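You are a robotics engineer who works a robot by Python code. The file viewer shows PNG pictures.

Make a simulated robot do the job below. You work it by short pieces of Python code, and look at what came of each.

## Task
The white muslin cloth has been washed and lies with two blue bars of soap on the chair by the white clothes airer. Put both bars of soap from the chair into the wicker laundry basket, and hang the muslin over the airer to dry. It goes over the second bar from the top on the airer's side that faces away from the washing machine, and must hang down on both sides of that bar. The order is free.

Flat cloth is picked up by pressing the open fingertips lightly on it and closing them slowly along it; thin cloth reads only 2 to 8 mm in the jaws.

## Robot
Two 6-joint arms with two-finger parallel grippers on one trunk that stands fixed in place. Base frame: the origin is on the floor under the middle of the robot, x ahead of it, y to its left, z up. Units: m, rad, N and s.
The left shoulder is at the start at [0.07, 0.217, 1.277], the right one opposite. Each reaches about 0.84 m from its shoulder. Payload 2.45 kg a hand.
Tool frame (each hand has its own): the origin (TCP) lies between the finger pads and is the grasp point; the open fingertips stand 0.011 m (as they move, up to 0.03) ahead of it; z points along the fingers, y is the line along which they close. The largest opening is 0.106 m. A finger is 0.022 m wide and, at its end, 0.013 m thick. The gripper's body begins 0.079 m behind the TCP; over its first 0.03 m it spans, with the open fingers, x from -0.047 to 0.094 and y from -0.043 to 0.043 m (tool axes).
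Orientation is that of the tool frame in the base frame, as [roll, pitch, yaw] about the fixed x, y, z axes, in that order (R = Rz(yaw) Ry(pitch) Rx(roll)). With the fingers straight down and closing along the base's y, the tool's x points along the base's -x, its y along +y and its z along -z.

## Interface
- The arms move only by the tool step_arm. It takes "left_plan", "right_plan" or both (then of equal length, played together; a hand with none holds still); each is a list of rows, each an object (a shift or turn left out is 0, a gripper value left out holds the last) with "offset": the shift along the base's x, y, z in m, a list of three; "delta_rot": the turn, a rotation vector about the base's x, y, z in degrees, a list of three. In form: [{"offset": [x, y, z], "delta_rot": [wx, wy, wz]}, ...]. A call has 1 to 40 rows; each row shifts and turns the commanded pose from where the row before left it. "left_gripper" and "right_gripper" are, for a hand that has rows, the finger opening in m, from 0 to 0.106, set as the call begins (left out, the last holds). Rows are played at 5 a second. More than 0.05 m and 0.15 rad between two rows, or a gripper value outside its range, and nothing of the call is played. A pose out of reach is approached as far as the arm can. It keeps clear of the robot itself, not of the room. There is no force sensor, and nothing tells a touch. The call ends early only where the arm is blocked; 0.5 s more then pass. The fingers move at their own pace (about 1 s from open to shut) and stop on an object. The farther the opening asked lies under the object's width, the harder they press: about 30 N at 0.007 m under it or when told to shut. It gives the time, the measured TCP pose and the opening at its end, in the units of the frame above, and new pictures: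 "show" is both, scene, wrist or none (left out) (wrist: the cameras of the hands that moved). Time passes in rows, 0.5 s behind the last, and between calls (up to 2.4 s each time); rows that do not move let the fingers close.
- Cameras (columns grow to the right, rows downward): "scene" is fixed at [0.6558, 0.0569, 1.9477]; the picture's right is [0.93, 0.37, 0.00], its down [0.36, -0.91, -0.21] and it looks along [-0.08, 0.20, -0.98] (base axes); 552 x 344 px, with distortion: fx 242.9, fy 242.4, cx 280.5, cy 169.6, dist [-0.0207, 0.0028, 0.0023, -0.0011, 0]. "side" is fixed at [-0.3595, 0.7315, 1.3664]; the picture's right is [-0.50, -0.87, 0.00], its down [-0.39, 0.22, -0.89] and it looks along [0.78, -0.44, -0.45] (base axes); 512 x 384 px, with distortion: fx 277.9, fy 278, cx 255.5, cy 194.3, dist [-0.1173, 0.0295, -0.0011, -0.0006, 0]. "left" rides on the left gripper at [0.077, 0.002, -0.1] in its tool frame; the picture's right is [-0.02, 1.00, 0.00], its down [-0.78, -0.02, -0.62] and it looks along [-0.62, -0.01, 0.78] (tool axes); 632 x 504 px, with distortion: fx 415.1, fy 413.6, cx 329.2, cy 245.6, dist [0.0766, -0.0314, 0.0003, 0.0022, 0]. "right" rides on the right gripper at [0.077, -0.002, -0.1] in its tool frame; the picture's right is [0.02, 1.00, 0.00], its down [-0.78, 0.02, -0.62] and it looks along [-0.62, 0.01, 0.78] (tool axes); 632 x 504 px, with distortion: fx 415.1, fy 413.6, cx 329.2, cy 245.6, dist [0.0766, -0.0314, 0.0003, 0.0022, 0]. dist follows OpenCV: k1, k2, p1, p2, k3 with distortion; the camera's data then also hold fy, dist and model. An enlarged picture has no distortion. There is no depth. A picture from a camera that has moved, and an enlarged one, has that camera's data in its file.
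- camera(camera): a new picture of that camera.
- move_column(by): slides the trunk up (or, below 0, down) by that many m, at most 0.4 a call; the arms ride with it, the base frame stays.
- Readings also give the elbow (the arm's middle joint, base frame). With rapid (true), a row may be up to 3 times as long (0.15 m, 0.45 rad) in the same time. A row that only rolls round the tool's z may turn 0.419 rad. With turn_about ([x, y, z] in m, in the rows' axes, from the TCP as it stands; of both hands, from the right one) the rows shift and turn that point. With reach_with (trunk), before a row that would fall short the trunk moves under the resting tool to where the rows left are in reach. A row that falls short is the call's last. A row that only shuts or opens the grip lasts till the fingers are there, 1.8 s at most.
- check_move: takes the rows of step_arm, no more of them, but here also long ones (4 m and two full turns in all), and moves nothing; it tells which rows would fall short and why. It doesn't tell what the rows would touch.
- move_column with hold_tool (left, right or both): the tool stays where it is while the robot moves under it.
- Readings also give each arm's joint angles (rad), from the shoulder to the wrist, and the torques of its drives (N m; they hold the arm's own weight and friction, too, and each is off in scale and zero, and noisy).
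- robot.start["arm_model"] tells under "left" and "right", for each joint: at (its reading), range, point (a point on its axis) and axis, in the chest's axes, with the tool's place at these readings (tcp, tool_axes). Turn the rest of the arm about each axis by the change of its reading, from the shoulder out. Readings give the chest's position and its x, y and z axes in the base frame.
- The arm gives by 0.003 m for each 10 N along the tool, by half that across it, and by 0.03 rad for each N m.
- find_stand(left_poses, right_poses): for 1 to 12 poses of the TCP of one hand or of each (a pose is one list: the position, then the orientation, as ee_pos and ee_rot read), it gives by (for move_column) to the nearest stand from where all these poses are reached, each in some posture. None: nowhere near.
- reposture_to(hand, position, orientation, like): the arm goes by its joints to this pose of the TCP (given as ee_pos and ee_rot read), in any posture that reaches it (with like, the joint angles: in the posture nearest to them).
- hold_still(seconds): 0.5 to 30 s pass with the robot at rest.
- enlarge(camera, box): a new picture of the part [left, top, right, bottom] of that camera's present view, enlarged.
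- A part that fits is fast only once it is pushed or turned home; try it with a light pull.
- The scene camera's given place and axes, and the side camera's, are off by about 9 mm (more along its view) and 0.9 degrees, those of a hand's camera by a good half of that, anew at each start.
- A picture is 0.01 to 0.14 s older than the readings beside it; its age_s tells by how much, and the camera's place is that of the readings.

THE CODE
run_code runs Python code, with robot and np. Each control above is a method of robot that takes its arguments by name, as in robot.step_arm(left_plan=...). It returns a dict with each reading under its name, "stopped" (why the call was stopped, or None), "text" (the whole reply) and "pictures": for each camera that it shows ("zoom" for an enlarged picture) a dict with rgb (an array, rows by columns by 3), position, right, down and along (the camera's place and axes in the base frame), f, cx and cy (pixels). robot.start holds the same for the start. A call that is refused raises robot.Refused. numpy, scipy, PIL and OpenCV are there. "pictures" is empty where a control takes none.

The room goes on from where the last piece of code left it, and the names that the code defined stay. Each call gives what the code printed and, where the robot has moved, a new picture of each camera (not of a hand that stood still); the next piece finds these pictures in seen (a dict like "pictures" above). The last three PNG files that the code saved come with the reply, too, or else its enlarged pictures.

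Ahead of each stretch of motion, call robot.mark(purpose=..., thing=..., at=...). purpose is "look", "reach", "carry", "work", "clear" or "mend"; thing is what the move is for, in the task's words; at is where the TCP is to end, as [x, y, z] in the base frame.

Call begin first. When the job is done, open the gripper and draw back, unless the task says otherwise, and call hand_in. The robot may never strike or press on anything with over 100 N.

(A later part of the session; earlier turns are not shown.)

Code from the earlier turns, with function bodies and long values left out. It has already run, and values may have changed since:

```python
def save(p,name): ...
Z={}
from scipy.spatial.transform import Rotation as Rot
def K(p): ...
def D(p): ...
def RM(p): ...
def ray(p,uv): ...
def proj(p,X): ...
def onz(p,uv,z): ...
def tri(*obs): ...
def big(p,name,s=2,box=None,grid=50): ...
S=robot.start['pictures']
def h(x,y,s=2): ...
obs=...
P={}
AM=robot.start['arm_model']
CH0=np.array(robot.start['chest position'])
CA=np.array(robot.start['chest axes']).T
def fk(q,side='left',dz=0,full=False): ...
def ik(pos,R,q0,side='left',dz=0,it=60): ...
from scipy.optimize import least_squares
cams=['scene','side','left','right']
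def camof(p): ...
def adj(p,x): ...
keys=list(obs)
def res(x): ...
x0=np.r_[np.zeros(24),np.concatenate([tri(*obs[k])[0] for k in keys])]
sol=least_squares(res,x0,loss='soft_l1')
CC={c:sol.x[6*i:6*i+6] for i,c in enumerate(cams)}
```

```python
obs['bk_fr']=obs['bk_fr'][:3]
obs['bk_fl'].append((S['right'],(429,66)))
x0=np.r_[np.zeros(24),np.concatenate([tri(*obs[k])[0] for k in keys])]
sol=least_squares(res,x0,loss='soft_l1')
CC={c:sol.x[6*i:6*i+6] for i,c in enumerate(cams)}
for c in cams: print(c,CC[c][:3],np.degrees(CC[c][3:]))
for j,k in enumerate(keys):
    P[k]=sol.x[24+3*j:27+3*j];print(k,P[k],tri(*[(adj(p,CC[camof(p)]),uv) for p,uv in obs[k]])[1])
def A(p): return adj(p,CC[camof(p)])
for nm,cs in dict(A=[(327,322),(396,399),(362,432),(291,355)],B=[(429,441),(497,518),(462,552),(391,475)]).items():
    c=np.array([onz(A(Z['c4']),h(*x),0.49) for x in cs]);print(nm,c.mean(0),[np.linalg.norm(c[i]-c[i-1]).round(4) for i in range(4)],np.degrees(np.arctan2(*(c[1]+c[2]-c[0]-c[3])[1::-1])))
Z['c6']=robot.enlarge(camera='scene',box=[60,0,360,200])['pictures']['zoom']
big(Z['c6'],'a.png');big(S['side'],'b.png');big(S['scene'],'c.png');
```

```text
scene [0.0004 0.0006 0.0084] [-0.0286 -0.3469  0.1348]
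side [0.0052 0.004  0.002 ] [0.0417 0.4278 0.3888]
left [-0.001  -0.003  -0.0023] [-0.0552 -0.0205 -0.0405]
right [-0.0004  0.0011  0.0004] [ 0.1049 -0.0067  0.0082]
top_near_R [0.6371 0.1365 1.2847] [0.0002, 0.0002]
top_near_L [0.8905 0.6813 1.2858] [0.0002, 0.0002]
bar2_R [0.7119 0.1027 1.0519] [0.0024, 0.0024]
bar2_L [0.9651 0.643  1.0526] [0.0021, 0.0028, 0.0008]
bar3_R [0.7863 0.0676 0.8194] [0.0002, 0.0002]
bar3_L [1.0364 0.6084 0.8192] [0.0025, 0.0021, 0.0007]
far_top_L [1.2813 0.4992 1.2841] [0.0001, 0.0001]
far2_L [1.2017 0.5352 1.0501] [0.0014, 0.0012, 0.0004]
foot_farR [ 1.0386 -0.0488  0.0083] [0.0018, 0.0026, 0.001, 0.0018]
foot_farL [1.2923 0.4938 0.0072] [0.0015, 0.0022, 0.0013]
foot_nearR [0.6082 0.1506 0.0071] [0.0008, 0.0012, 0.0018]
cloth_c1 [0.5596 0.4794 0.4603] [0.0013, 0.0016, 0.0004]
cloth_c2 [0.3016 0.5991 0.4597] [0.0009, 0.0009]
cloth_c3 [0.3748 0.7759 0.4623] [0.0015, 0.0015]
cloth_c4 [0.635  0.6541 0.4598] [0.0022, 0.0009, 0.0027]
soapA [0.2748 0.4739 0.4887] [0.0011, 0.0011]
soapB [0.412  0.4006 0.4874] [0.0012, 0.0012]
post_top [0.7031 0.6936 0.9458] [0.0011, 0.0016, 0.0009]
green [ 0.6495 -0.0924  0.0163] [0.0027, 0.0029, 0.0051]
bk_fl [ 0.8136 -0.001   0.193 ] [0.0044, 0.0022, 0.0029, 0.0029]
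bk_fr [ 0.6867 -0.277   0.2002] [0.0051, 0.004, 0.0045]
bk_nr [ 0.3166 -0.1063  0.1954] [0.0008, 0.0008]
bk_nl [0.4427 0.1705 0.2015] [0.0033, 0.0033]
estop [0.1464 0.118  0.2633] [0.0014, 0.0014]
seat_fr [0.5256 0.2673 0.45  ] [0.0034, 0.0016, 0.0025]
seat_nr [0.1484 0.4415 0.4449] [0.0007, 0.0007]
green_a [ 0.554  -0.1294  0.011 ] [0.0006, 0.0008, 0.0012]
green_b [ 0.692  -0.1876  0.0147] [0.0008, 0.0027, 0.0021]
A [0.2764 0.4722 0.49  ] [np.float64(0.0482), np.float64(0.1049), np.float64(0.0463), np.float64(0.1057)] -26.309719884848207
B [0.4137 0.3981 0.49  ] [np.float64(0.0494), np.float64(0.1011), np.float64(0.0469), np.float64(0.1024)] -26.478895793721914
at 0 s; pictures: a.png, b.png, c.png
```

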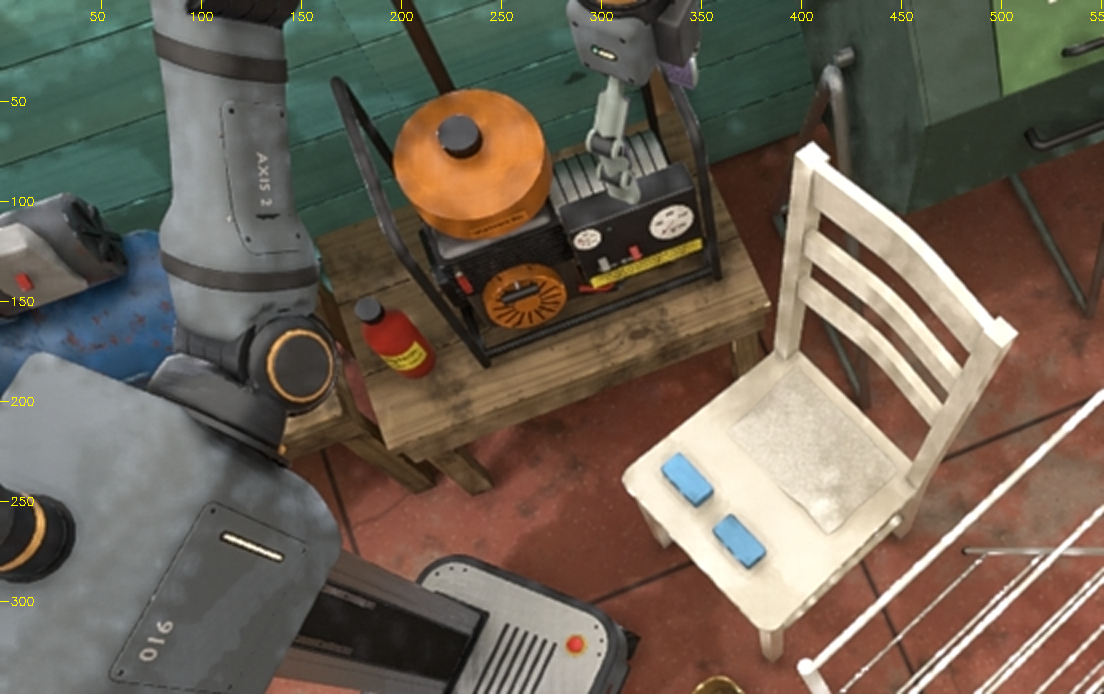

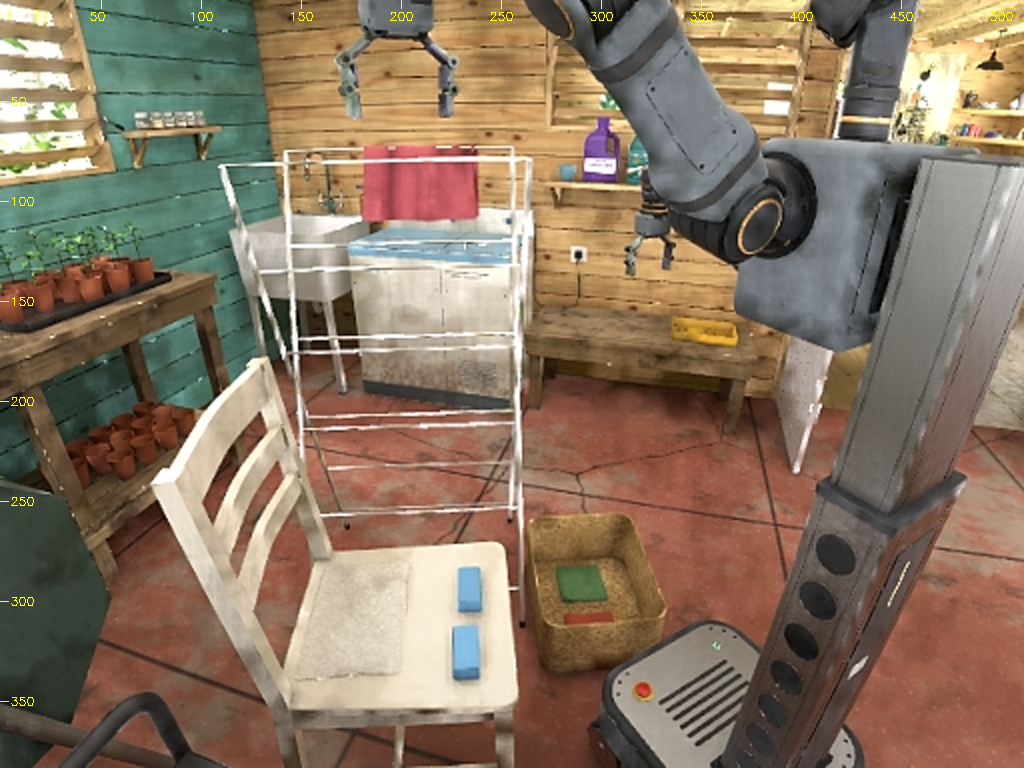

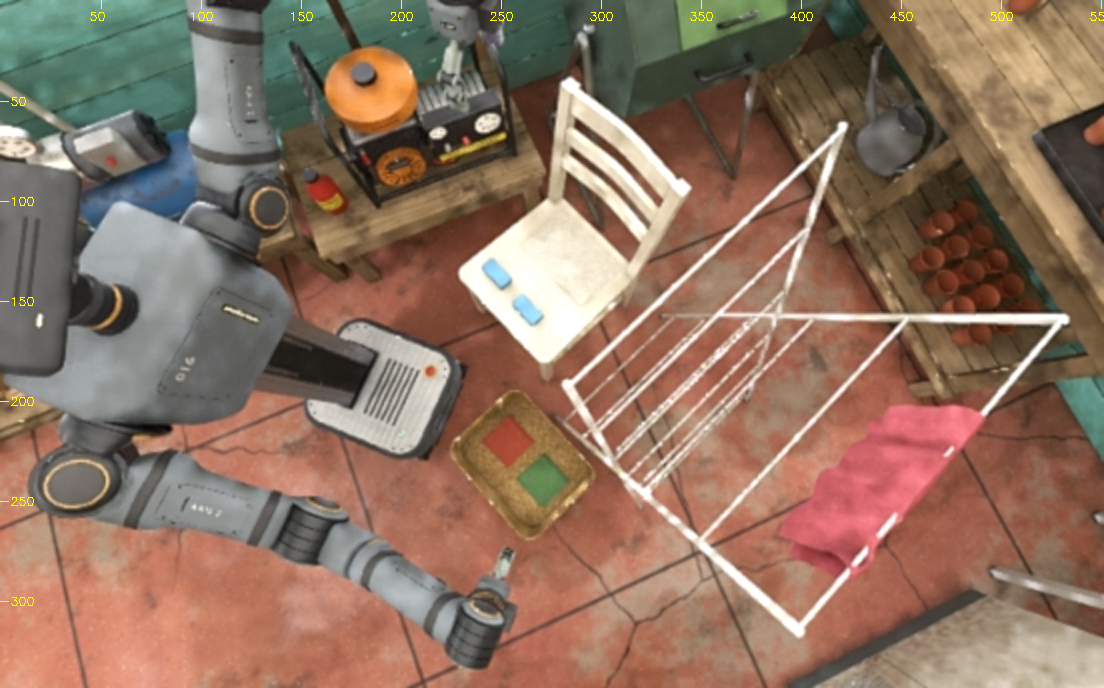

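```python
R0=np.diag([-1.,1,-1])
def rz(d): return Rot.from_euler('z',d,degrees=True).as_matrix()
def rv(ax,d): ax=np.array(ax,float);return Rot.from_rotvec(ax/np.linalg.norm(ax)*np.radians(d)).as_matrix()
def eul(R): return Rot.from_matrix(R).as_euler('xyz')
def Rof(e): return Rot.from_euler('xyz',e).as_matrix()
def sols(pos,R,dz,n=14):
    out=[];rng=np.random.default_rng(0);rg=np.array(AM['left']['range'])
    for _ in range(n):
        q,e=ik(np.array(pos),R,rng.uniform(rg[:,0],rg[:,1]),dz=dz)
        if e<1e-3 and not any(np.abs(q-o).max()<0.05 for o in out): out.append(q)
    return out
bc=(P['bk_fl']+P['bk_fr']+P['bk_nl']+P['bk_nr'])/4
nb=P['bk_fl']+P['bk_fr']-P['bk_nl']-P['bk_nr'];nb[2]=0;nb/=np.linalg.norm(nb);ub=np.cross([0,0,1],nb)
print(bc,nb)
for c in [(80,383),(142,451),(80,515),(15,448)]:
    X=onz(A(Z['c2']),h(*c),0.012);print('red',X,(X-bc)@nb,(X-bc)@ub)
for c in [(165,475),(229,545),(165,608),(97,538)]:
    X=onz(A(Z['c2']),h(*c),0.012);print('green',X,(X-bc)@nb,(X-bc)@ub)
for lean in (0,12):
  Rs=rz(-26.4)@rv([0,1,0],-lean)@R0
  print('lean',lean,Rs[:,2])
  for dz in (-0.15,-0.25,-0.35,-0.45):
    for nm,p in (('A',[0.275,0.474,0.475]),('B',[0.412,0.40,0.475])):
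        print(dz,nm,[q.round(2) for q in sols(p,Rs,dz,8) if q[1]<1.57])
  for a,b in ((-0.05,0.07),(-0.05,-0.02),(0.06,0.07)):
    p=bc+a*nb+b*ub;p[2]=0.035
    print(a,b,p,[q.round(2) for q in sols(p,Rs,-0.72,8)],robot.find_stand(left_poses=[list(p)+list(eul(Rs))])['text'])
```

```text
[ 0.5649 -0.0535  0.1975] [ 0.9078 -0.4193  0.    ]
red [0.4341 0.0839 0.012 ] -0.17637953452287808 0.06984879708405263
red [0.5686 0.022  0.012 ] -0.02832000861727273 0.07007725081841187
red [ 0.5157 -0.1062  0.012 ] -0.02258707252866814 -0.06844880256492754
red [ 0.3783 -0.0497  0.012 ] -0.17102245786794246 -0.0747853161122751
green [0.617  0.0012 0.012 ] 0.024354016626712837 0.07145431080580361
green [ 0.7514 -0.0605  0.012 ] 0.17227388738974186 0.07186980605998808
green [ 0.6939 -0.1856  0.012 ] 0.17249135903395624 -0.06581022228285088
green [ 0.5544 -0.1284  0.012 ] 0.021871445941794014 -0.07240433381372041
lean 0 [ 0.  0. -1.]
-0.15 A [array([-0.29,  0.62,  0.  ,  1.2 ,  0.73, -0.99, -0.71])]
-0.15 B [array([ 0.16,  0.36,  0.  ,  0.91,  0.4 , -1.12, -0.7 ])]
-0.25 A [array([-0.57,  0.98,  0.  ,  1.63,  0.95, -1.03, -0.41])]
-0.25 B [array([ 0.  ,  0.5 ,  0.  ,  1.4 ,  0.51, -1.42, -0.54])]
-0.35 A []
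-0.35 B [array([-0.05,  0.7 ,  0.  ,  1.7 ,  0.7 , -1.62, -0.38])]
-0.45 A []
-0.45 B [array([-0.02,  0.96,  0.  ,  1.89,  0.98, -1.74, -0.2 ])]
-0.05 0.07 [0.5489 0.031  0.035 ] [array([ 0.59, -0.34,  0.  ,  0.76, -0.29, -1.38, -0.21])] by: None
-0.05 -0.02 [ 0.5111 -0.0507  0.035 ] [] by: None
0.06 0.07 [ 0.6487 -0.0151  0.035 ] [] by: None
lean 12 [ 0.1862 -0.0924 -0.9781]
-0.15 A [array([-0.39,  0.68,  0.  ,  1.2 ,  1.03, -0.77, -0.89])]
-0.15 B [array([ 0.03,  0.43,  0.  ,  1.02,  0.65, -0.95, -0.79]), array([ 0.03,  0.43,  0.  ,  1.02, -2.49,  0.95,  2.35])]
-0.25 A [array([-0.76,  1.12,  0.  ,  1.63,  1.2 , -0.65, -0.48]), array([-0.76,  1.12,  0.  ,  1.63, -1.94,  0.65,  2.66])]
-0.25 B [array([-0.15,  0.61,  0.  ,  1.48,  0.73, -1.17, -0.55])]
-0.35 A []
-0.35 B [array([-0.24,  0.91,  0.  ,  1.78,  0.94, -1.26, -0.31])]
-0.45 A []
-0.45 B []
-0.05 0.07 [0.5489 0.031  0.035 ] [array([ 0.36, -0.36,  0.  ,  1.08, -0.27, -1.27, -0.31])] by: None
-0.05 -0.02 [ 0.5111 -0.0507  0.035 ] [] by: None
0.06 0.07 [ 0.6487 -0.0151  0.035 ] [] by: None
at 0 s; pictures: scene, side
```

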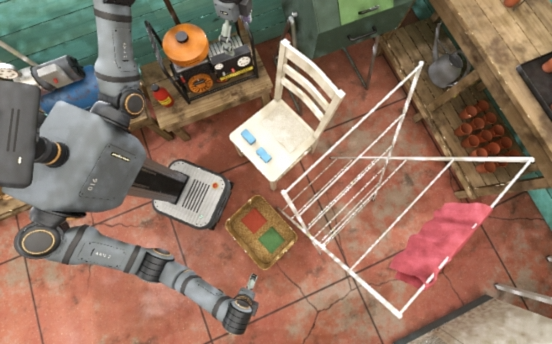

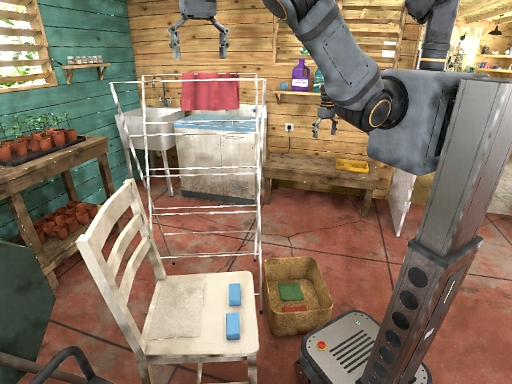

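```python
def fs(p,R):
    r=robot.find_stand(left_poses=[[float(x) for x in list(p)+list(eul(R))]]);return r.get('by',r['text'])
print(robot.find_stand(left_poses=[[0.412,0.40,0.475]+[float(x) for x in eul(rz(-26.4)@R0)]]))
for (lean,side) in ((0,0),(15,0),(0,12),(15,12),(25,0)):
  Rs=rz(-25)@rv([1,0,0],-side)@rv([0,1,0],-lean)@R0
  print('lean',lean,side,Rs[:,2])
  for b in (0.09,0.05,0.0,-0.04):
    row=[]
    for a in (-0.12,-0.08,-0.04,0.02):
        p=bc+a*nb+b*ub;p[2]=0.04
        q,e=ik(p,Rs,[0.4,-0.3,0,1,-0.3,-1.3,-0.3],dz=-0.72)
        row.append((fs(p,Rs),round(float(q[1]),2) if e<1e-3 else 'x'))
    print(b,row)
```

```text
{'stopped': None, 'text': 'by: -0.3', 'by': -0.3, 'pictures': {}}
lean 0 0 [ 0.  0. -1.]
0.09 [(None, -0.33), (None, -0.32), (None, -0.31), (None, 'x')]
0.05 [(None, 'x'), (None, 'x'), (None, -0.38), (None, 'x')]
0.0 [(None, 'x'), (None, 'x'), (None, 'x'), (None, 'x')]
-0.04 [(None, 'x'), (None, 'x'), (None, 'x'), (None, 'x')]
lean 15 0 [ 0.2346 -0.1094 -0.9659]
0.09 [(None, -0.33), (None, -0.33), (None, -0.32), (None, -0.3)]
0.05 [(None, 'x'), (None, 'x'), (None, 'x'), (None, -0.37)]
0.0 [(None, 'x'), (None, 'x'), (None, 'x'), (None, 'x')]
-0.04 [(None, 'x'), (None, 'x'), (None, 'x'), (None, 'x')]
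lean 0 12 [-0.0879 -0.1884 -0.9781]
0.09 [(None, -0.22), (-0.7, -0.23), (None, -0.22), (None, 'x')]
0.05 [(None, -0.31), (None, -0.31), (None, -0.29), (None, 'x')]
0.0 [(None, 'x'), (None, 'x'), (None, -0.38), (None, 'x')]
-0.04 [(None, 'x'), (None, 'x'), (None, 'x'), (None, 'x')]
lean 15 12 [ 0.1497 -0.2914 -0.9448]
0.09 [(-0.6, -0.2), (None, -0.22), (-0.7, -0.22), (None, -0.22)]
0.05 [(None, -0.32), (None, -0.31), (None, -0.31), (None, -0.29)]
0.0 [(None, 'x'), (None, 'x'), (None, 'x'), (None, -0.38)]
-0.04 [(None, 'x'), (None, 'x'), (None, 'x'), (None, 'x')]
lean 25 0 [ 0.383  -0.1786 -0.9063]
0.09 [(None, -0.31), (None, -0.32), (None, -0.31), (None, -0.3)]
0.05 [(None, 'x'), (None, 'x'), (None, 'x'), (None, -0.38)]
0.0 [(None, 'x'), (None, 'x'), (None, 'x'), (None, 'x')]
-0.04 [(None, 'x'), (None, 'x'), (None, 'x'), (None, 'x')]
at 0 s; pictures: scene, side
```

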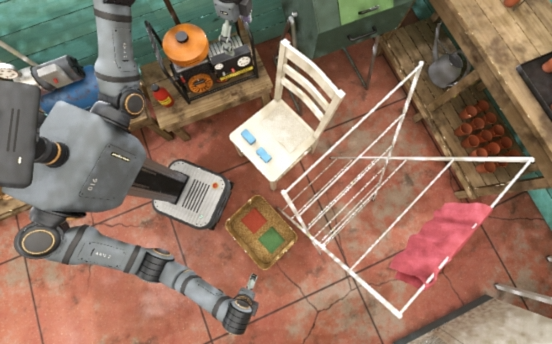

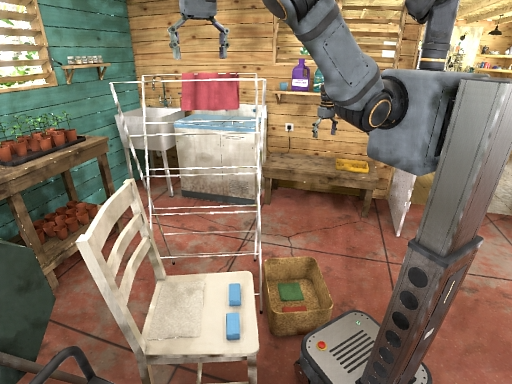

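```python
M=np.diag([1.,-1,1])
def row(p0,Ra,p1,Rb): return {'offset':[float(x) for x in np.array(p1)-p0],'delta_rot':[float(x) for x in np.degrees(Rot.from_matrix(Rb@Ra.T).as_rotvec())]}
pr=np.array(robot.start['right_ee_pos']);Rr=Rof(robot.start['right_ee_rot'])
for q1,q4 in ((0.3,1.0),(0.5,0.7),(0.2,1.3),(0.1,0.8)):
  for q2 in (-0.15,-0.2,-0.25,-0.3,-0.36):
    p,R=fk([q1,q2,0,q4,-0.2,-1.2,-0.3])
    r=robot.check_move(right_plan=[row(pr,Rr,M@p,M@R@M)])
    print(q1,q4,q2,p,r['text'][:260].replace('\n',' | '))
```

```text
0.3 1.0 -0.15 [0.5109 0.1512 0.6763] every row is in reach
0.3 1.0 -0.2 [0.5096 0.1161 0.6802] right hand would fall short: row 1 (row 1: the arm would meet the robot's body; short by 0.079 m and 0.087 rad; the last pose is in reach with the trunk moved by 0.05 m; with reach_with the robot looks for a place from which the rows are in reach)
0.3 1.0 -0.25 [0.5079 0.0812 0.6859] right hand would fall short: row 1 (row 1: the arm would meet the robot's body; short by 0.129 m and 0.14 rad; no clear posture reaches the last pose from here; it does with the tool turned by [0.244, -0.087, 0.017] rad about the base axes; with reach_with the
0.3 1.0 -0.3 [0.5056 0.0467 0.6932] right hand would fall short: row 1 (row 1: the arm would meet the robot's body; short by 0.163 m and 0.192 rad; no clear posture reaches the last pose from here; it does with the tool turned by [0.489, -0.175, 0.035] rad about the base axes; with reach_with th
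0.3 1.0 -0.36 [0.5023 0.0059 0.7041] right hand would fall short: row 1 (row 1: the arm would meet the robot's body; short by 0.196 m and 0.244 rad; no clear posture reaches the last pose from here; it does with the tool turned by [0.489, -0.175, 0.017] rad about the base axes; with reach_with th
0.5 0.7 -0.15 [0.5285 0.1444 0.6743] every row is in reach
0.5 0.7 -0.2 [0.5263 0.1071 0.6783] every row is in reach
0.5 0.7 -0.25 [0.5232 0.07   0.6839] right hand would fall short: row 1 (row 1: the arm would meet the robot's body; short by 0.091 m and 0.122 rad; no clear posture reaches the last pose from here; with reach_with the robot looks for a place from which the rows are in reach)
0.5 0.7 -0.3 [0.5192 0.0334 0.6912] right hand would fall short: row 1 (row 1: the arm would meet the robot's body; short by 0.144 m and 0.192 rad; no clear posture reaches the last pose from here; with reach_with the robot looks for a place from which the rows are in reach)
0.5 0.7 -0.36 [ 0.5133 -0.01    0.702 ] right hand would fall short: row 1 (row 1: the arm would meet the robot's body; short by 0.19 m and 0.244 rad; no clear posture reaches the last pose from here; with reach_with the robot looks for a place from which the rows are in reach)
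0.2 1.3 -0.15 [0.5416 0.1634 0.7364] every row is in reach
0.2 1.3 -0.2 [0.5409 0.1323 0.7398] right hand would fall short: row 1 (row 1: the arm would meet the robot's body; short by 0.069 m and 0.105 rad; the last pose is in reach with the trunk moved by 0.1 m; with reach_with the robot looks for a place from which the rows are in reach)
0.2 1.3 -0.25 [0.5399 0.1014 0.7447] right hand would fall short: row 1 (row 1: the arm would meet the robot's body; short by 0.104 m and 0.157 rad; no clear posture reaches the last pose from here; it does with the tool turned by [0.105, 0.244, 0.052] rad about the base axes; with reach_with the
0.2 1.3 -0.3 [0.5386 0.0708 0.7511] right hand would fall short: row 1 (row 1: the arm would meet the robot's body; short by 0.127 m and 0.192 rad; no clear posture reaches the last pose from here; it does with the tool turned by [0.227, 0.087, 0.087] rad about the base axes; with reach_with the
0.2 1.3 -0.36 [0.5366 0.0346 0.7607] right hand would fall short: row 1 (row 1: the arm would meet the robot's body; short by 0.152 m and 0.227 rad; no clear posture reaches the last pose from here; it does with the tool turned by [0.454, 0.175, 0.175] rad about the base axes; with reach_with the
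0.1 0.8 -0.15 [0.3012 0.146  0.5582] right hand would fall short: row 1 (row 1: joint 5 at its end (1 is at the shoulder); short by 0.534 m and 0.489 rad; another posture of the arm reaches the last pose; with reach_with the robot looks for a place from which the rows are in reach)
0.1 0.8 -0.2 [0.3008 0.1092 0.5626] right hand would fall short: row 1 (row 1: joint 5 at its end (1 is at the shoulder); short by 0.536 m and 0.489 rad; no clear posture reaches the last pose from here; it does with the tool turned by [0.244, -0.087, -0.07] rad about the base axes; with reach_w
0.1 0.8 -0.25 [0.3001 0.0727 0.5689] right hand would fall short: row 1 (row 1: joint 5 at its end (1 is at the shoulder); short by 0.551 m and 0.506 rad; no clear posture reaches the last pose from here; it does with the tool turned by [0.244, -0.087, -0.07] rad about the base axes; with reach_w
0.1 0.8 -0.3 [0.2993 0.0365 0.5769] right hand would fall short: row 1 (row 1: joint 5 at its end (1 is at the shoulder); short by 0.555 m and 0.524 rad; no clear posture reaches the last pose from here; it does with the tool turned by [0.471, -0.157, -0.157] rad about the base axes; with reach_
0.1 0.8 -0.36 [ 0.2981 -0.0063  0.589 ] right hand would fall short: row 1 (row 1: joint 5 at its end (1 is at the shoulder); short by 0.561 m and 0.559 rad; no clear posture reaches the last pose from here; with reach_with the robot looks for a place from which the rows are in reach)
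at 0 s; pictures: scene, side
```

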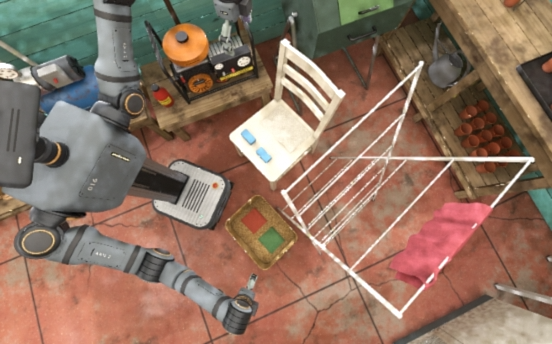

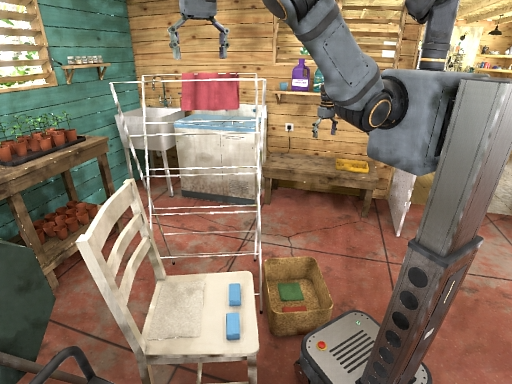

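```python
Z['g1']=robot.enlarge(camera='side',box=[150,0,250,70])['pictures']['zoom']
Z['g2']=robot.enlarge(camera='scene',box=[130,225,290,344])['pictures']['zoom']
big(Z['g1'],'a.png');big(Z['g2'],'b.png')
def bk(X): d=np.array(X)-bc;return np.array([d@nb,d@ub,X[2]])
for c in [(560,312),(600,272),(632,254),(660,275),(720,337),(790,412),(815,450),(795,485),(740,535),(690,585),(668,597),(640,580),(560,487),(500,420),(486,392),(505,362)]:
    print(c,bk(onz(A(Z['c5']),h(*c),0.198)))
for c in [(376,262),(420,250),(660,243),(700,262),(770,470)]: print('floor',bk(onz(A(Z['s6']),h(*c),0.012)))
im=Z['c5']['rgb'].copy()
Z['g3']=robot.enlarge(camera='scene',box=[215,185,305,275])['pictures']['zoom']
big(Z['g3'],'c.png')
```

```text
(560, 312) [-0.2188  0.0086  0.198 ]
(600, 272) [-0.2226  0.0956  0.198 ]
(632, 254) [-0.2091  0.1513  0.198 ]
(660, 275) [-0.1544  0.1612  0.198 ]
(720, 337) [-0.0195  0.1644  0.198 ]
(790, 412) [0.137  0.1653 0.198 ]
(815, 450) [0.2038 0.1541 0.198 ]
(795, 485) [0.2198 0.0964 0.198 ]
(740, 535) [ 0.215  -0.0136  0.198 ]
(690, 585) [ 0.2155 -0.1162  0.198 ]
(668, 597) [ 0.2054 -0.1513  0.198 ]
(640, 580) [ 0.1593 -0.1656  0.198 ]
(560, 487) [-0.022  -0.1645  0.198 ]
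(500, 420) [-0.1588 -0.1664  0.198 ]
(486, 392) [-0.2052 -0.1548  0.198 ]
(505, 362) [-0.2196 -0.104   0.198 ]
floor [0.2069 0.1358 0.012 ]
floor [0.219  0.0928 0.012 ]
floor [ 0.2108 -0.1342  0.012 ]
floor [ 0.1839 -0.1654  0.012 ]
floor [-0.0508 -0.1613  0.012 ]
at 0 s; pictures: a.png, b.png, c.png
```

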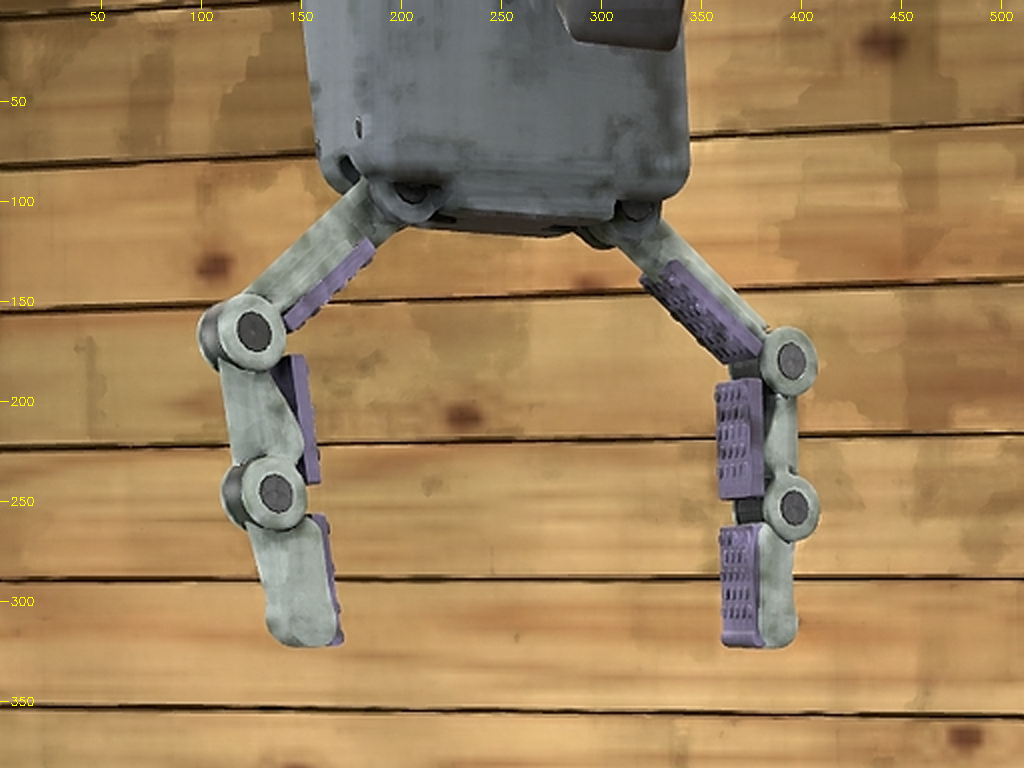

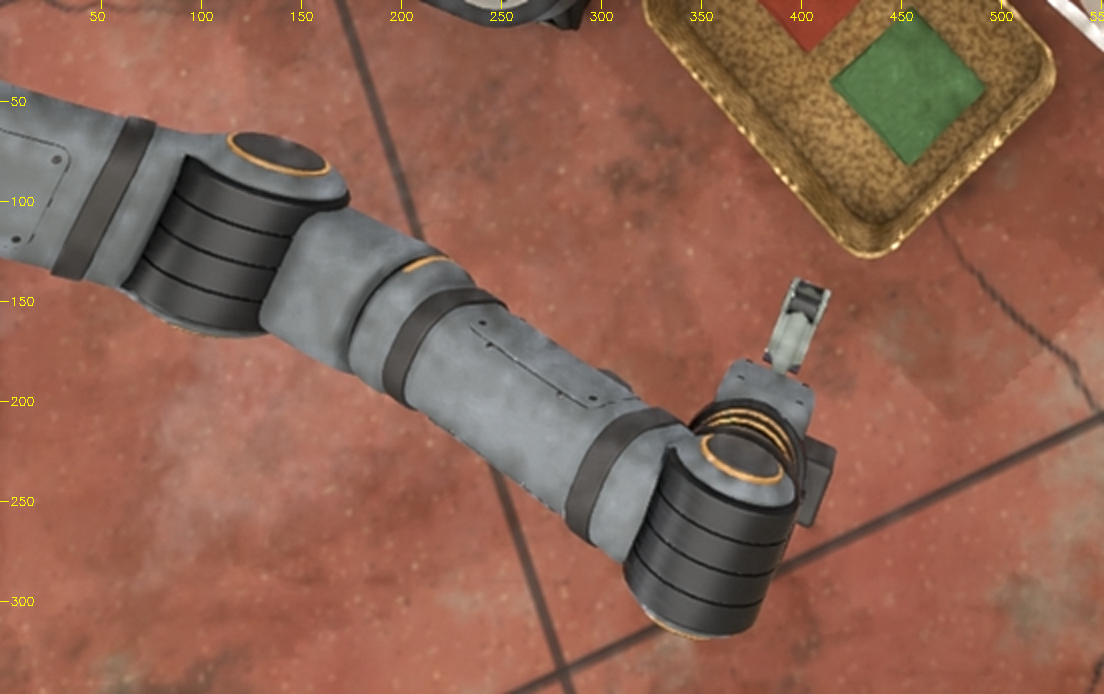

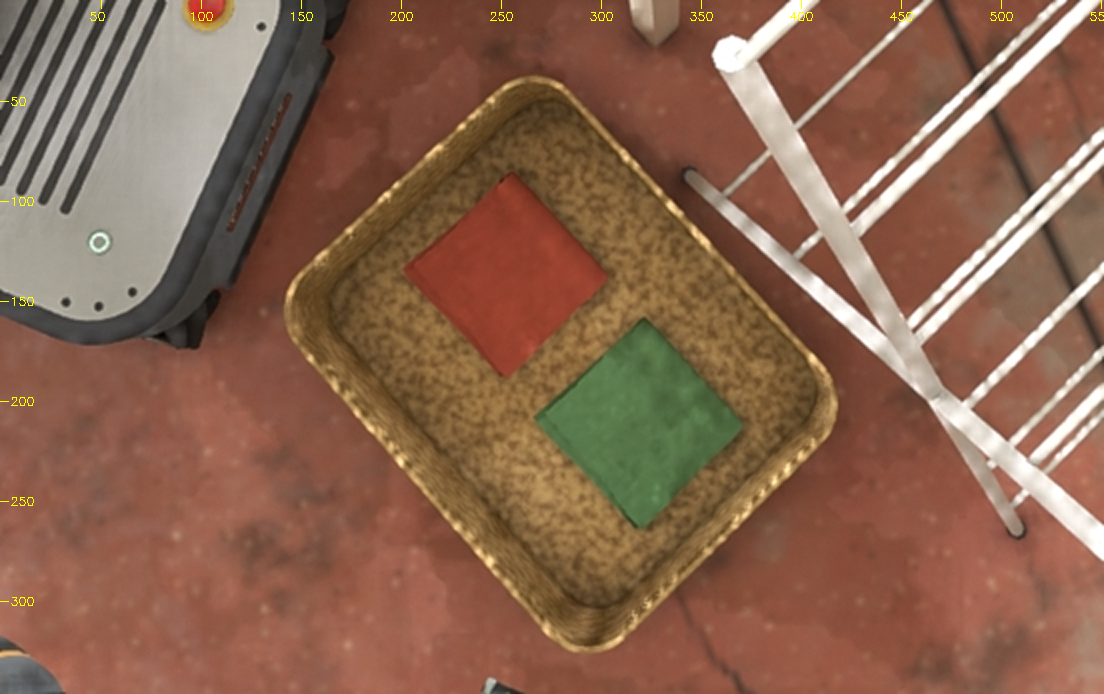

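```python
def onplane(p,uv,P0,N):
    o,d=ray(p,uv);return o+d*((np.array(P0)-o)@N)/(d@N)
tl=np.array(robot.start['left_ee_pos'])
for nm,c in dict(pivL=(413,193),knL=(253,331),midL=(276,492),tipL=(315,646),pivR=(635,208),knR=(791,361),midR=(794,508),tipR=(775,647)).items():
    X=onplane(A(Z['g1']),h(*c),tl+[-0.011,0,0],np.array([1.,0,0]));print(nm,R0.T@(X-tl))
_,_,pts,_=fk(robot.start['right_joint angles'],'right',0,True);print(pts)
g=A(Z['g2']);print(proj(g,pts)*2,g['f'],(pts-g['position'])@g['along'])
```

```text
pivL [ 0.011   0.0263 -0.0793]
knL [ 0.011   0.0663 -0.0507]
midL [ 0.011   0.0654 -0.019 ]
tipL [0.011  0.0604 0.0128]
pivR [ 0.011  -0.0273 -0.0798]
knR [ 0.011  -0.066  -0.0504]
midR [ 0.011  -0.0652 -0.0185]
tipR [ 0.011  -0.0583  0.013 ]
[[ 0.0697 -0.1474  1.2768]
 [ 0.0697 -0.2164  1.2767]
 [ 0.1436 -0.2164  1.2268]
 [ 0.3328 -0.2165  1.1347]
 [ 0.4389 -0.2164  1.1516]
 [ 0.6374 -0.2164  1.2444]
 [ 0.6375 -0.2164  1.1895]]
[[-343.3897  -83.7562]
 [-425.2326   54.4157]
 [-202.4338  106.2523]
 [ 227.3782  224.0613]
 [ 386.7607  307.3564]
 [ 692.5628  525.2318]
 [ 712.6768  483.386 ]] 696.6 [0.6672 0.6537 0.6971 0.7734 0.7491 0.6439 0.6976]
at 0 s; pictures: none, as the robot has not moved
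```

```python
def tipz(w): return 0.011+np.sqrt(0.0486**2-(w/2-0.014)**2)-0.029
def boxpts(x,y,z,st=0.012):
    g=[np.linspace(a,b,max(2,int((b-a)/st)+2)) for a,b in(x,y,z)]
    G=np.stack(np.meshgrid(*g,indexing='ij'),-1).reshape(-1,3)
    m=np.zeros(len(G),bool)
    for i,(a,b) in enumerate((x,y,z)): m|=np.isclose(G[:,i],a)|np.isclose(G[:,i],b)
    return G[m]
def grip_pts(w):
    t=tipz(w);L=[]
    for s in(1,-1):
        f=np.vstack([boxpts((-.011,.011),(w/2,w/2+.014),(t-.025,t)),boxpts((-.011,.011),(w/2,w/2+.021),(t-.07,t-.025)),
           [[x,(1-k)*(w/2+.021)+k*.036,(1-k)*(t-.062)+k*-.08] for k in(.3,.6,1) for x in(-.011,.011)]])
        L.append(f*[1,s,1])
    L+=[boxpts((-.047,.04),(-.043,.043),(-.15,-.079)),boxpts((.04,.105),(-.028,.028),(-.14,-.082))]
    return np.vstack(L)
def cyl(a,b,r,st=0.015):
    a=np.array(a);b=np.array(b);d=b-a;l=np.linalg.norm(d);d/=l
    e=np.cross(d,[.3,.5,.8]);e/=np.linalg.norm(e);f=np.cross(d,e)
    t=np.linspace(0,l,int(l/st)+2)[:,None,None];an=np.linspace(0,2*np.pi,14,endpoint=False)[None,:,None]
    return (a+t*d+r*(np.cos(an)*e+np.sin(an)*f)).reshape(-1,3)
def arm_pts(q,dz,w):
    p,R,pts,ax=fk(q,'left',dz,True)
    return dict(grip=grip_pts(w)@R.T+p,wrist=np.vstack([cyl(pts[5]-.048*ax[5],pts[5]+.048*ax[5],.035),cyl(pts[5],pts[5]+.07*R[:,2],.037)]),
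      fore=np.vstack([cyl(pts[4]-0.1*ax[4]*np.sign(ax[4]@(pts[5]-pts[4])),pts[5],.042),cyl(pts[3]-.055*ax[3],pts[3]+.055*ax[3],.05)]),upper=cyl(pts[1],pts[3],.06))
def segd(X,a,b):
    d=b-a;t=np.clip((X-a)@d/(d@d),0,1);return np.linalg.norm(X-a-t[:,None]*d,axis=1)
def d_basket(X):
    q=np.abs(np.c_[(X-bc)@nb,(X-bc)@ub])-[0.218-.045,0.163-.045]
    s=np.linalg.norm(np.maximum(q,0),axis=1)+np.minimum(q.max(1),0)-.045
    return np.hypot(np.abs(s),np.maximum(X[:,2]-0.2,0))-0.004
O=P['bar2_R'].copy();ua=P['bar2_L']-O;ua[2]=0;LA=np.linalg.norm(ua);ua/=LA;na=np.array([ua[1],-ua[0],0])
def airer():
    a=P['top_near_R'];b=P['foot_farR'];c=P['foot_nearR'];d=P['far_top_L']-ua*LA
    segs={'postR':(a,b,.008),'postL':(a+ua*LA,b+ua*LA,.008),'fpostR':(c,d,.008),'fpostL':(c+ua*LA,d+ua*LA,.008)}
    for i in range(6):
        t=i*0.2328/(a[2]-b[2]);x=a+(b-a)*t;y=d+(c-d)*t
        segs['bar%d'%(i+1)]=(x,x+ua*LA,.005);segs['fbar%d'%(i+1)]=(y,y+ua*LA,.005)
    return segs
AS=airer()
def d_airer(X):
    return min((float((segd(X,a,b)-r).min()),k) for k,(a,b,r) in AS.items())
nc=P['seat_fr']-P['seat_nr'];nc[2]=0;nc/=np.linalg.norm(nc);uc=np.cross([0,0,1],nc);cc=(P['seat_fr']+P['seat_nr'])/2;cc[2]=0
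def ch(X): X=np.atleast_2d(X);return np.c_[(X-cc)@nc,(X-cc)@uc,X[:,2]]
print(nc,[ (k,ch(P[k])[0]) for k in('seat_fr','post_top','cloth_c1','cloth_c2','cloth_c3','cloth_c4','soapA','soapB')])
def boxd(C,lo,hi):
    q=np.maximum(np.array(lo)-C,C-np.array(hi));return np.linalg.norm(np.maximum(q,0),axis=1)+np.minimum(q.max(1),0)
def d_chair(X):
    C=ch(X);B=C.copy();B[:,1]-=np.clip(C[:,2]-.455,0,1)*0.11
    return float(boxd(C,(-.22,-.012,0),(.22,.42,.455)).min()),float(boxd(B,(-.215,.375,.45),(.215,.45,.95)).min())
def report(q,dz,w):
    ap=arm_pts(q,dz,w);X=np.vstack(list(ap.values()))
    a=d_airer(X)
    return 'bask %.3f airer %.3f %s seat %.3f back %.3f'%(d_basket(X).min(),a[0],a[1],*d_chair(X))
def Rlean(dirdeg,lam,side=0):
    # camera side (tool x) points along heading dirdeg, fingers lean lam that way
    return rz(dirdeg)@rv([1,0,0],side)@rv([0,1,0],-lam)@rz(180)@R0
hb=np.degrees(np.arctan2(nb[1],nb[0]))
for (a,b,hd,lam,sd) in [(-.04,.05,-30,28,0),(-.045,.055,-35,25,3),(-.14,.02,-90,22,0),(-.14,.035,-90,18,0),(-.14,.01,-90,25,0)]:
    p=bc+a*nb+b*ub;p[2]=0.042;R=Rlean(hb+hd,lam,sd)
    for dz in(-.58,-.62,-.7):
        q,e=ik(p,R,[0.3,-0.2,0,.8,-0.3,-.8,1.5],dz=dz)
        print((a,b,hd,lam),dz,q.round(2),round(e,4),report(q,dz,.065))
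    print('   ',fs(p,R))
```

```text
[ 0.9079 -0.4191  0.    ] [('seat_fr', array([ 0.2078, -0.    ,  0.45  ])), ('post_top', array([0.1903, 0.4614, 0.9458])), ('cloth_c1', array([0.1497, 0.2067, 0.4603])), ('cloth_c2', array([-0.1347,  0.2073,  0.4597])), ('cloth_c3', array([-0.1423,  0.3985,  0.4623])), ('cloth_c4', array([0.145 , 0.397 , 0.4598])), ('soapA', array([-0.1066,  0.0824,  0.4887])), ('soapB', array([0.0488, 0.0734, 0.4874]))]
(-0.04, 0.05, -30, 28) -0.58 [ 0.56 -0.2   0.    0.33  0.31 -0.6   2.05] 0.0212 bask 0.013 airer 0.084 fpostR seat 0.104 back 0.522
(-0.04, 0.05, -30, 28) -0.62 [ 0.46 -0.22  0.    0.6   0.26 -0.77  2.09] 0.0 bask 0.009 airer 0.086 fpostR seat 0.106 back 0.534
(-0.04, 0.05, -30, 28) -0.7 [ 0.29 -0.27  0.    1.12  0.14 -1.11  2.18] 0.0 bask 0.001 airer 0.086 fpostR seat 0.106 back 0.533
    None
(-0.045, 0.055, -35, 25) -0.58 [ 0.57 -0.2   0.    0.33  0.23 -0.62  2.02] 0.0178 bask 0.011 airer 0.083 fpostR seat 0.106 back 0.523
(-0.045, 0.055, -35, 25) -0.62 [ 0.46 -0.22  0.    0.63  0.18 -0.81  2.05] 0.0 bask 0.013 airer 0.084 fpostR seat 0.109 back 0.533
(-0.045, 0.055, -35, 25) -0.7 [ 0.29 -0.28  0.    1.13  0.08 -1.14  2.11] 0.0 bask 0.006 airer 0.084 fpostR seat 0.109 back 0.532
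    None
(-0.14, 0.02, -90, 22) -0.58 [ 0.63 -0.19  0.    0.19  0.25 -0.97  1.1 ] 0.0005 bask 0.014 airer 0.124 fpostR seat 0.104 back 0.516
(-0.14, 0.02, -90, 22) -0.62 [ 0.36 -0.22  0.    0.79  0.16 -1.3   1.18] 0.0 bask 0.014 airer 0.123 fpostR seat 0.104 back 0.528
(-0.14, 0.02, -90, 22) -0.7 [ 0.23 -0.28  0.    1.22  0.09 -1.6   1.22] 0.0 bask 0.006 airer 0.123 fpostR seat 0.104 back 0.528
    None
(-0.14, 0.035, -90, 18) -0.58 [ 0.53 -0.2   0.    0.39  0.15 -1.04  1.17] 0.0 bask 0.015 airer 0.119 fpostR seat 0.104 back 0.524
(-0.14, 0.035, -90, 18) -0.62 [ 0.35 -0.22  0.    0.83  0.09 -1.29  1.2 ] 0.0 bask 0.015 airer 0.119 fpostR seat 0.104 back 0.525
(-0.14, 0.035, -90, 18) -0.7 [ 0.23 -0.28  0.    1.24  0.02 -1.59  1.22] 0.0 bask 0.010 airer 0.119 fpostR seat 0.104 back 0.525
    None
(-0.14, 0.01, -90, 25) -0.58 [ 0.67 -0.19  0.    0.12  0.32 -0.95  1.06] 0.0039 bask 0.012 airer 0.127 fpostR seat 0.103 back 0.513
(-0.14, 0.01, -90, 25) -0.62 [ 0.37 -0.22  0.    0.76  0.22 -1.29  1.16] 0.0 bask 0.011 airer 0.124 fpostR seat 0.103 back 0.530
(-0.14, 0.01, -90, 25) -0.7 [ 0.24 -0.27  0.    1.2   0.14 -1.6   1.22] 0.0 bask 0.003 airer 0.124 fpostR seat 0.103 back 0.530
    None
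at 0 s; pictures: scene, side
```

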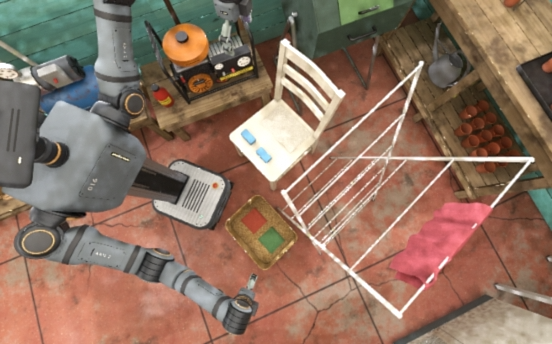

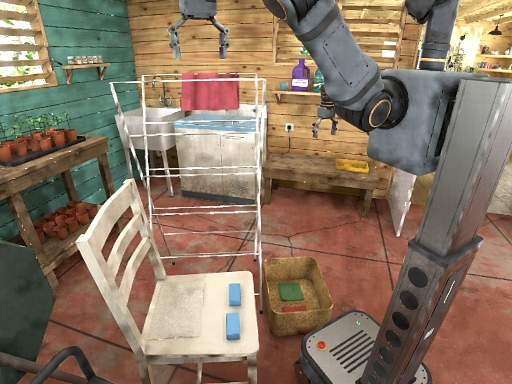

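```python
def okq(q):
    p,R=fk(q);return 'every row' in robot.check_move(right_plan=[row(pr,Rr,M@p,M@R@M)])['text']
for q1,q4 in ((0.15,0.8),(0.3,0.8),(0.45,0.6),(0.6,0.6),(0.8,0.6)):
    lo,hi=-0.1,-0.34
    for _ in range(5):
        m=(lo+hi)/2
        if okq([q1,m,0,q4,0.0,-1.0,0.5]): lo=m
        else: hi=m
    print(q1,q4,lo,hi)
```

```text
0.15 0.8 -0.16750000000000004 -0.17500000000000004
0.3 0.8 -0.16750000000000004 -0.17500000000000004
0.45 0.6 -0.19000000000000003 -0.1975
0.6 0.6 -0.2425 -0.25
0.8 0.6 -0.30250000000000005 -0.31000000000000005
at 0 s; pictures: scene, side
```

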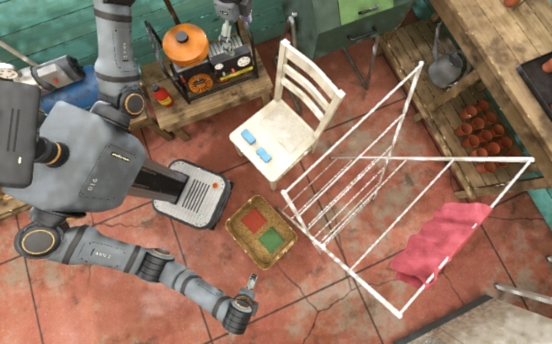

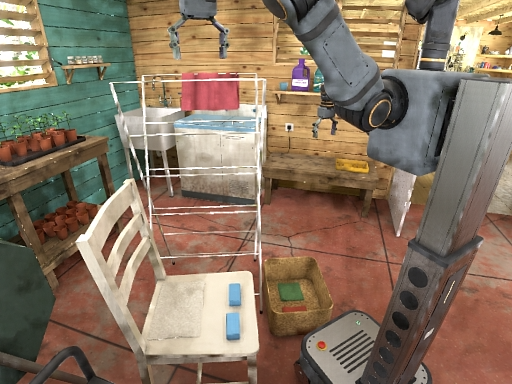

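```python
def q2lim(q1): return np.interp(q1,[0.3,0.4,0.45,0.6,0.8,1.0],[-.167,-.175,-.19,-.2425,-.3025,-.35])
def wristq(W,dz):
    # fast shoulder/elbow solution for a wrist point
    f=lambda x: fk([x[0],x[1],0,x[2],0,-1,0],'left',dz,True)[2][5]-W
    s=least_squares(f,[0.5,-0.2,0.7],bounds=([-1,-.6,.19],[2,1.5,2.5]));return s.x,np.linalg.norm(s.fun)
sh=fk(robot.start['left_joint angles'],'left',0,True)[2][1];print(sh)
for a in(-.15,-.12,-.08,-.04,0,.04):
    out=[]
    for b in(.11,.09,.07,.05):
        W=bc+a*nb+b*ub;W[2]=.25
        hd=np.linalg.norm((W-sh)[:2]);dz=max(-.735,.25+np.sqrt(max(.613**2-hd**2,0))-sh[2])
        x,e=wristq(W,dz);out.append('%.2f dz%.2f q1 %.2f q4 %.2f m%+.3f'%(b,dz,x[0],x[2],x[1]-q2lim(x[0])))
    print(a,' | '.join(out))
```

```text
[0.0697 0.2169 1.2768]
-0.15 0.11 dz-0.58 q1 0.45 q4 0.55 m+0.005 | 0.09 dz-0.58 q1 0.43 q4 0.55 m-0.031 | 0.07 dz-0.57 q1 0.42 q4 0.55 m-0.067 | 0.05 dz-0.57 q1 0.40 q4 0.55 m-0.103
-0.12 0.11 dz-0.61 q1 0.51 q4 0.55 m+0.006 | 0.09 dz-0.61 q1 0.50 q4 0.55 m-0.031 | 0.07 dz-0.60 q1 0.48 q4 0.55 m-0.068 | 0.05 dz-0.60 q1 0.47 q4 0.55 m-0.105
-0.08 0.11 dz-0.66 q1 0.61 q4 0.55 m+0.010 | 0.09 dz-0.65 q1 0.59 q4 0.55 m-0.026 | 0.07 dz-0.65 q1 0.58 q4 0.55 m-0.064 | 0.05 dz-0.65 q1 0.57 q4 0.55 m-0.101
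-0.04 0.11 dz-0.72 q1 0.72 q4 0.55 m+0.015 | 0.09 dz-0.71 q1 0.71 q4 0.55 m-0.022 | 0.07 dz-0.71 q1 0.69 q4 0.55 m-0.059 | 0.05 dz-0.71 q1 0.68 q4 0.55 m-0.095
0 0.11 dz-0.73 q1 0.97 q4 0.19 m+0.072 | 0.09 dz-0.73 q1 0.97 q4 0.19 m+0.039 | 0.07 dz-0.73 q1 0.96 q4 0.19 m+0.006 | 0.05 dz-0.73 q1 0.95 q4 0.19 m-0.026
0.04 0.11 dz-0.73 q1 1.00 q4 0.19 m+0.067 | 0.09 dz-0.73 q1 0.99 q4 0.19 m+0.036 | 0.07 dz-0.73 q1 0.99 q4 0.19 m+0.005 | 0.05 dz-0.73 q1 0.98 q4 0.19 m-0.026
at 0 s; pictures: none, as the robot has not moved
```

```python
LAM=18
Rp=Rlean(180-26.4,LAM);Rb=Rlean(hb-90,LAM)
print(Rp[:,2],Rb[:,2])
def place_pose(a,uw=.119,z=.056):
    p=bc+a*nb+(uw-.217*np.sin(np.radians(LAM)))*ub;p[2]=z;return p
for a,dzs in((-.045,(-.69,-.70,-.71)),(-.13,(-.58,-.59,-.60))):
    p=place_pose(a)
    for dz in dzs:
        q,e=ik(p,Rb,[0.3,-0.2,0,.8,-0.3,-.8,1.2],dz=dz);print(p,dz,q.round(2),round(e,4),'m%.3f'%(q[1]-q2lim(q[0])),report(q,dz,.065))
for nm,p in (('A',[0.28,0.471,0.493]),('B',[0.417,0.397,0.493])):
    for dz in(-.2,-.25,-.3,-.35,-.4):
        o=[]
        for z in(0,.1):
            q,e=ik(np.array(p)+[0,0,z],Rp,[0,.5,0,1.4,.5,-1.4,-.5],dz=dz);o.append((q.round(2),round(e,3)))
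        print(nm,dz,*o)
```

```text
[-0.2768  0.1374 -0.9511] [-0.1296 -0.2805 -0.9511]
[0.5458 0.0125 0.056 ] -0.69 [ 0.74 -0.24  0.    0.48  0.13 -1.32  1.27] 0.0 m0.043 bask 0.014 airer 0.055 fpostR seat 0.122 back 0.516
[0.5458 0.0125 0.056 ] -0.7 [ 0.7  -0.25  0.    0.58  0.12 -1.38  1.28] 0.0 m0.025 bask 0.014 airer 0.055 fpostR seat 0.123 back 0.516
[0.5458 0.0125 0.056 ] -0.71 [ 0.68 -0.25  0.    0.65  0.11 -1.43  1.29] 0.0 m0.012 bask 0.014 airer 0.055 fpostR seat 0.124 back 0.516
[0.4687 0.0482 0.056 ] -0.58 [ 0.55 -0.18  0.    0.42  0.16 -1.09  1.16] 0.0 m0.046 bask 0.014 airer 0.104 fpostR seat 0.089 back 0.505
[0.4687 0.0482 0.056 ] -0.59 [ 0.49 -0.19  0.    0.57  0.14 -1.17  1.17] 0.0 m0.017 bask 0.014 airer 0.104 fpostR seat 0.089 back 0.505
[0.4687 0.0482 0.056 ] -0.6 [ 0.44 -0.19  0.    0.67  0.13 -1.24  1.18] 0.0 m-0.003 bask 0.014 airer 0.104 fpostR seat 0.089 back 0.505
A -0.2 (array([-0.2 ,  0.62,  0.  ,  1.38,  0.48, -1.48, -0.54]), np.float64(0.0)) (array([-0.37,  0.95,  0.  ,  1.73,  0.81, -1.59, -0.31]), np.float64(0.0))
A -0.25 (array([-0.29,  0.76,  0.  ,  1.57,  0.62, -1.57, -0.44]), np.float64(0.0)) (array([-0.51,  1.28,  0.  ,  1.86,  1.1 , -1.47, -0.15]), np.float64(0.0))
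A -0.3 (array([-0.37,  0.95,  0.  ,  1.73,  0.81, -1.59, -0.31]), np.float64(0.0)) (array([-0.71,  1.79,  0.  ,  1.94,  1.48, -1.17,  0.02]), np.float64(0.025))
A -0.35 (array([-0.51,  1.28,  0.  ,  1.86,  1.1 , -1.47, -0.15]), np.float64(0.0)) (array([-0.27,  1.29,  0.  ,  1.94,  1.2 , -1.81, -0.09]), np.float64(0.043))
A -0.4 (array([-0.71,  1.79,  0.  ,  1.94,  1.48, -1.17,  0.02]), np.float64(0.025)) (array([-0.24,  1.48,  0.  ,  2.06,  1.4 , -1.75,  0.05]), np.float64(0.066))
B -0.2 (array([ 0.29,  0.3 ,  0.  ,  0.98,  0.12, -1.55, -0.61]), np.float64(0.0)) (array([ 0.21,  0.4 ,  0.  ,  1.38,  0.23, -1.88, -0.56]), np.float64(0.0))
B -0.25 (array([ 0.23,  0.35,  0.  ,  1.21,  0.17, -1.73, -0.59]), np.float64(0.0)) (array([ 0.21,  0.45,  0.  ,  1.52,  0.29, -2.01, -0.53]), np.float64(0.003))
B -0.3 (array([ 0.21,  0.4 ,  0.  ,  1.38,  0.23, -1.88, -0.56]), np.float64(0.0)) (array([ 0.24,  0.51,  0.  ,  1.63,  0.36, -2.01, -0.5 ]), np.float64(0.053))
B -0.35 (array([ 0.21,  0.45,  0.  ,  1.52,  0.29, -2.01, -0.53]), np.float64(0.003)) (array([ 0.31,  0.56,  0.  ,  1.72,  0.44, -2.01, -0.46]), np.float64(0.104))
B -0.4 (array([ 0.24,  0.51,  0.  ,  1.63,  0.36, -2.01, -0.5 ]), np.float64(0.053)) (array([ 0.41,  0.6 ,  0.  ,  1.78,  0.52, -2.01, -0.42]), np.float64(0.16))
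at 0 s; pictures: none, as the robot has not moved
```

```python
q0=np.array(robot.start['left_joint angles'])
pH=np.array([0.28,0.471,0.80])
qH,e=ik(pH,Rp,[0,.5,0,1.4,.5,-1.4,-.5],dz=0);print(qH,e)
for t in np.linspace(0,1,11):
    q=q0+(qH-q0)*t;p,R,pts,_=fk(q,'left',0,True);print(round(t,1),p,pts[3],pts[5],report(q,0,.106))
for c in [(720,277),(487,362),(770,305),(388,455)]: print('bench',onz(A(Z['c6']),h(*c),0.42))
print('frame',onz(A(Z['c6']),h(690,95),0.8),onz(A(Z['c6']),h(385,245),0.8))
```

```text
[-0.3847  0.9837  0.      1.7497  0.8397 -1.5897 -0.2936] 1.0809682880694815e-06
0.0 [0.3523 0.4877 1.3795] [0.0541 0.4356 1.4802] [0.3517 0.4877 1.5965] bask 1.088 airer 0.373 bar1 seat 0.800 back 0.505
0.1 [0.3663 0.514  1.3194] [0.0714 0.4605 1.4503] [0.3796 0.5105 1.536 ] bask 1.081 airer 0.353 bar1 seat 0.797 back 0.435
0.2 [0.3753 0.5339 1.2564] [0.0853 0.4811 1.4162] [0.401  0.5265 1.4718] bask 1.077 airer 0.335 bar1 seat 0.787 back 0.367
0.3 [0.379  0.5472 1.1919] [0.0952 0.4969 1.3787] [0.4155 0.5358 1.4055] bask 1.023 airer 0.323 bar1 seat 0.722 back 0.303
0.4 [0.3775 0.5539 1.1272] [0.1005 0.5078 1.3389] [0.4228 0.5386 1.3388] bask 0.964 airer 0.312 bar1 seat 0.657 back 0.247
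0.5 [0.371  0.5541 1.0635] [0.1011 0.5136 1.2978] [0.4232 0.5351 1.2733] bask 0.905 airer 0.307 bar1 seat 0.593 back 0.205
0.6 [0.3598 0.548  1.0021] [0.0967 0.5141 1.2567] [0.4169 0.5257 1.2103] bask 0.848 airer 0.318 bar1 seat 0.532 back 0.185
0.7 [0.3445 0.536  0.9441] [0.0875 0.5093 1.2165] [0.4046 0.5109 1.1511] bask 0.793 airer 0.342 bar1 seat 0.474 back 0.187
0.8 [0.3256 0.5186 0.8905] [0.0738 0.4994 1.1785] [0.387  0.4915 1.0968] bask 0.742 airer 0.372 bar1 seat 0.421 back 0.205
0.9 [0.3039 0.4967 0.8422] [0.0562 0.4844 1.1437] [0.3652 0.468  1.0484] bask 0.695 airer 0.405 bar1 seat 0.373 back 0.229
1.0 [0.28  0.471 0.8  ] [0.0352 0.4647 1.1129] [0.3401 0.4412 1.0064] bask 0.655 airer 0.430 postR seat 0.331 back 0.259
bench [0.1433 0.9252 0.42  ]
bench [-0.2199  0.5695  0.42  ]
bench [0.2644 0.9049 0.42  ]
bench [-0.3117  0.3159  0.42  ]
frame [0.0927 1.0005 0.8   ] [-0.242   0.5628  0.8   ]
at 0 s; pictures: none, as the robot has not moved
```

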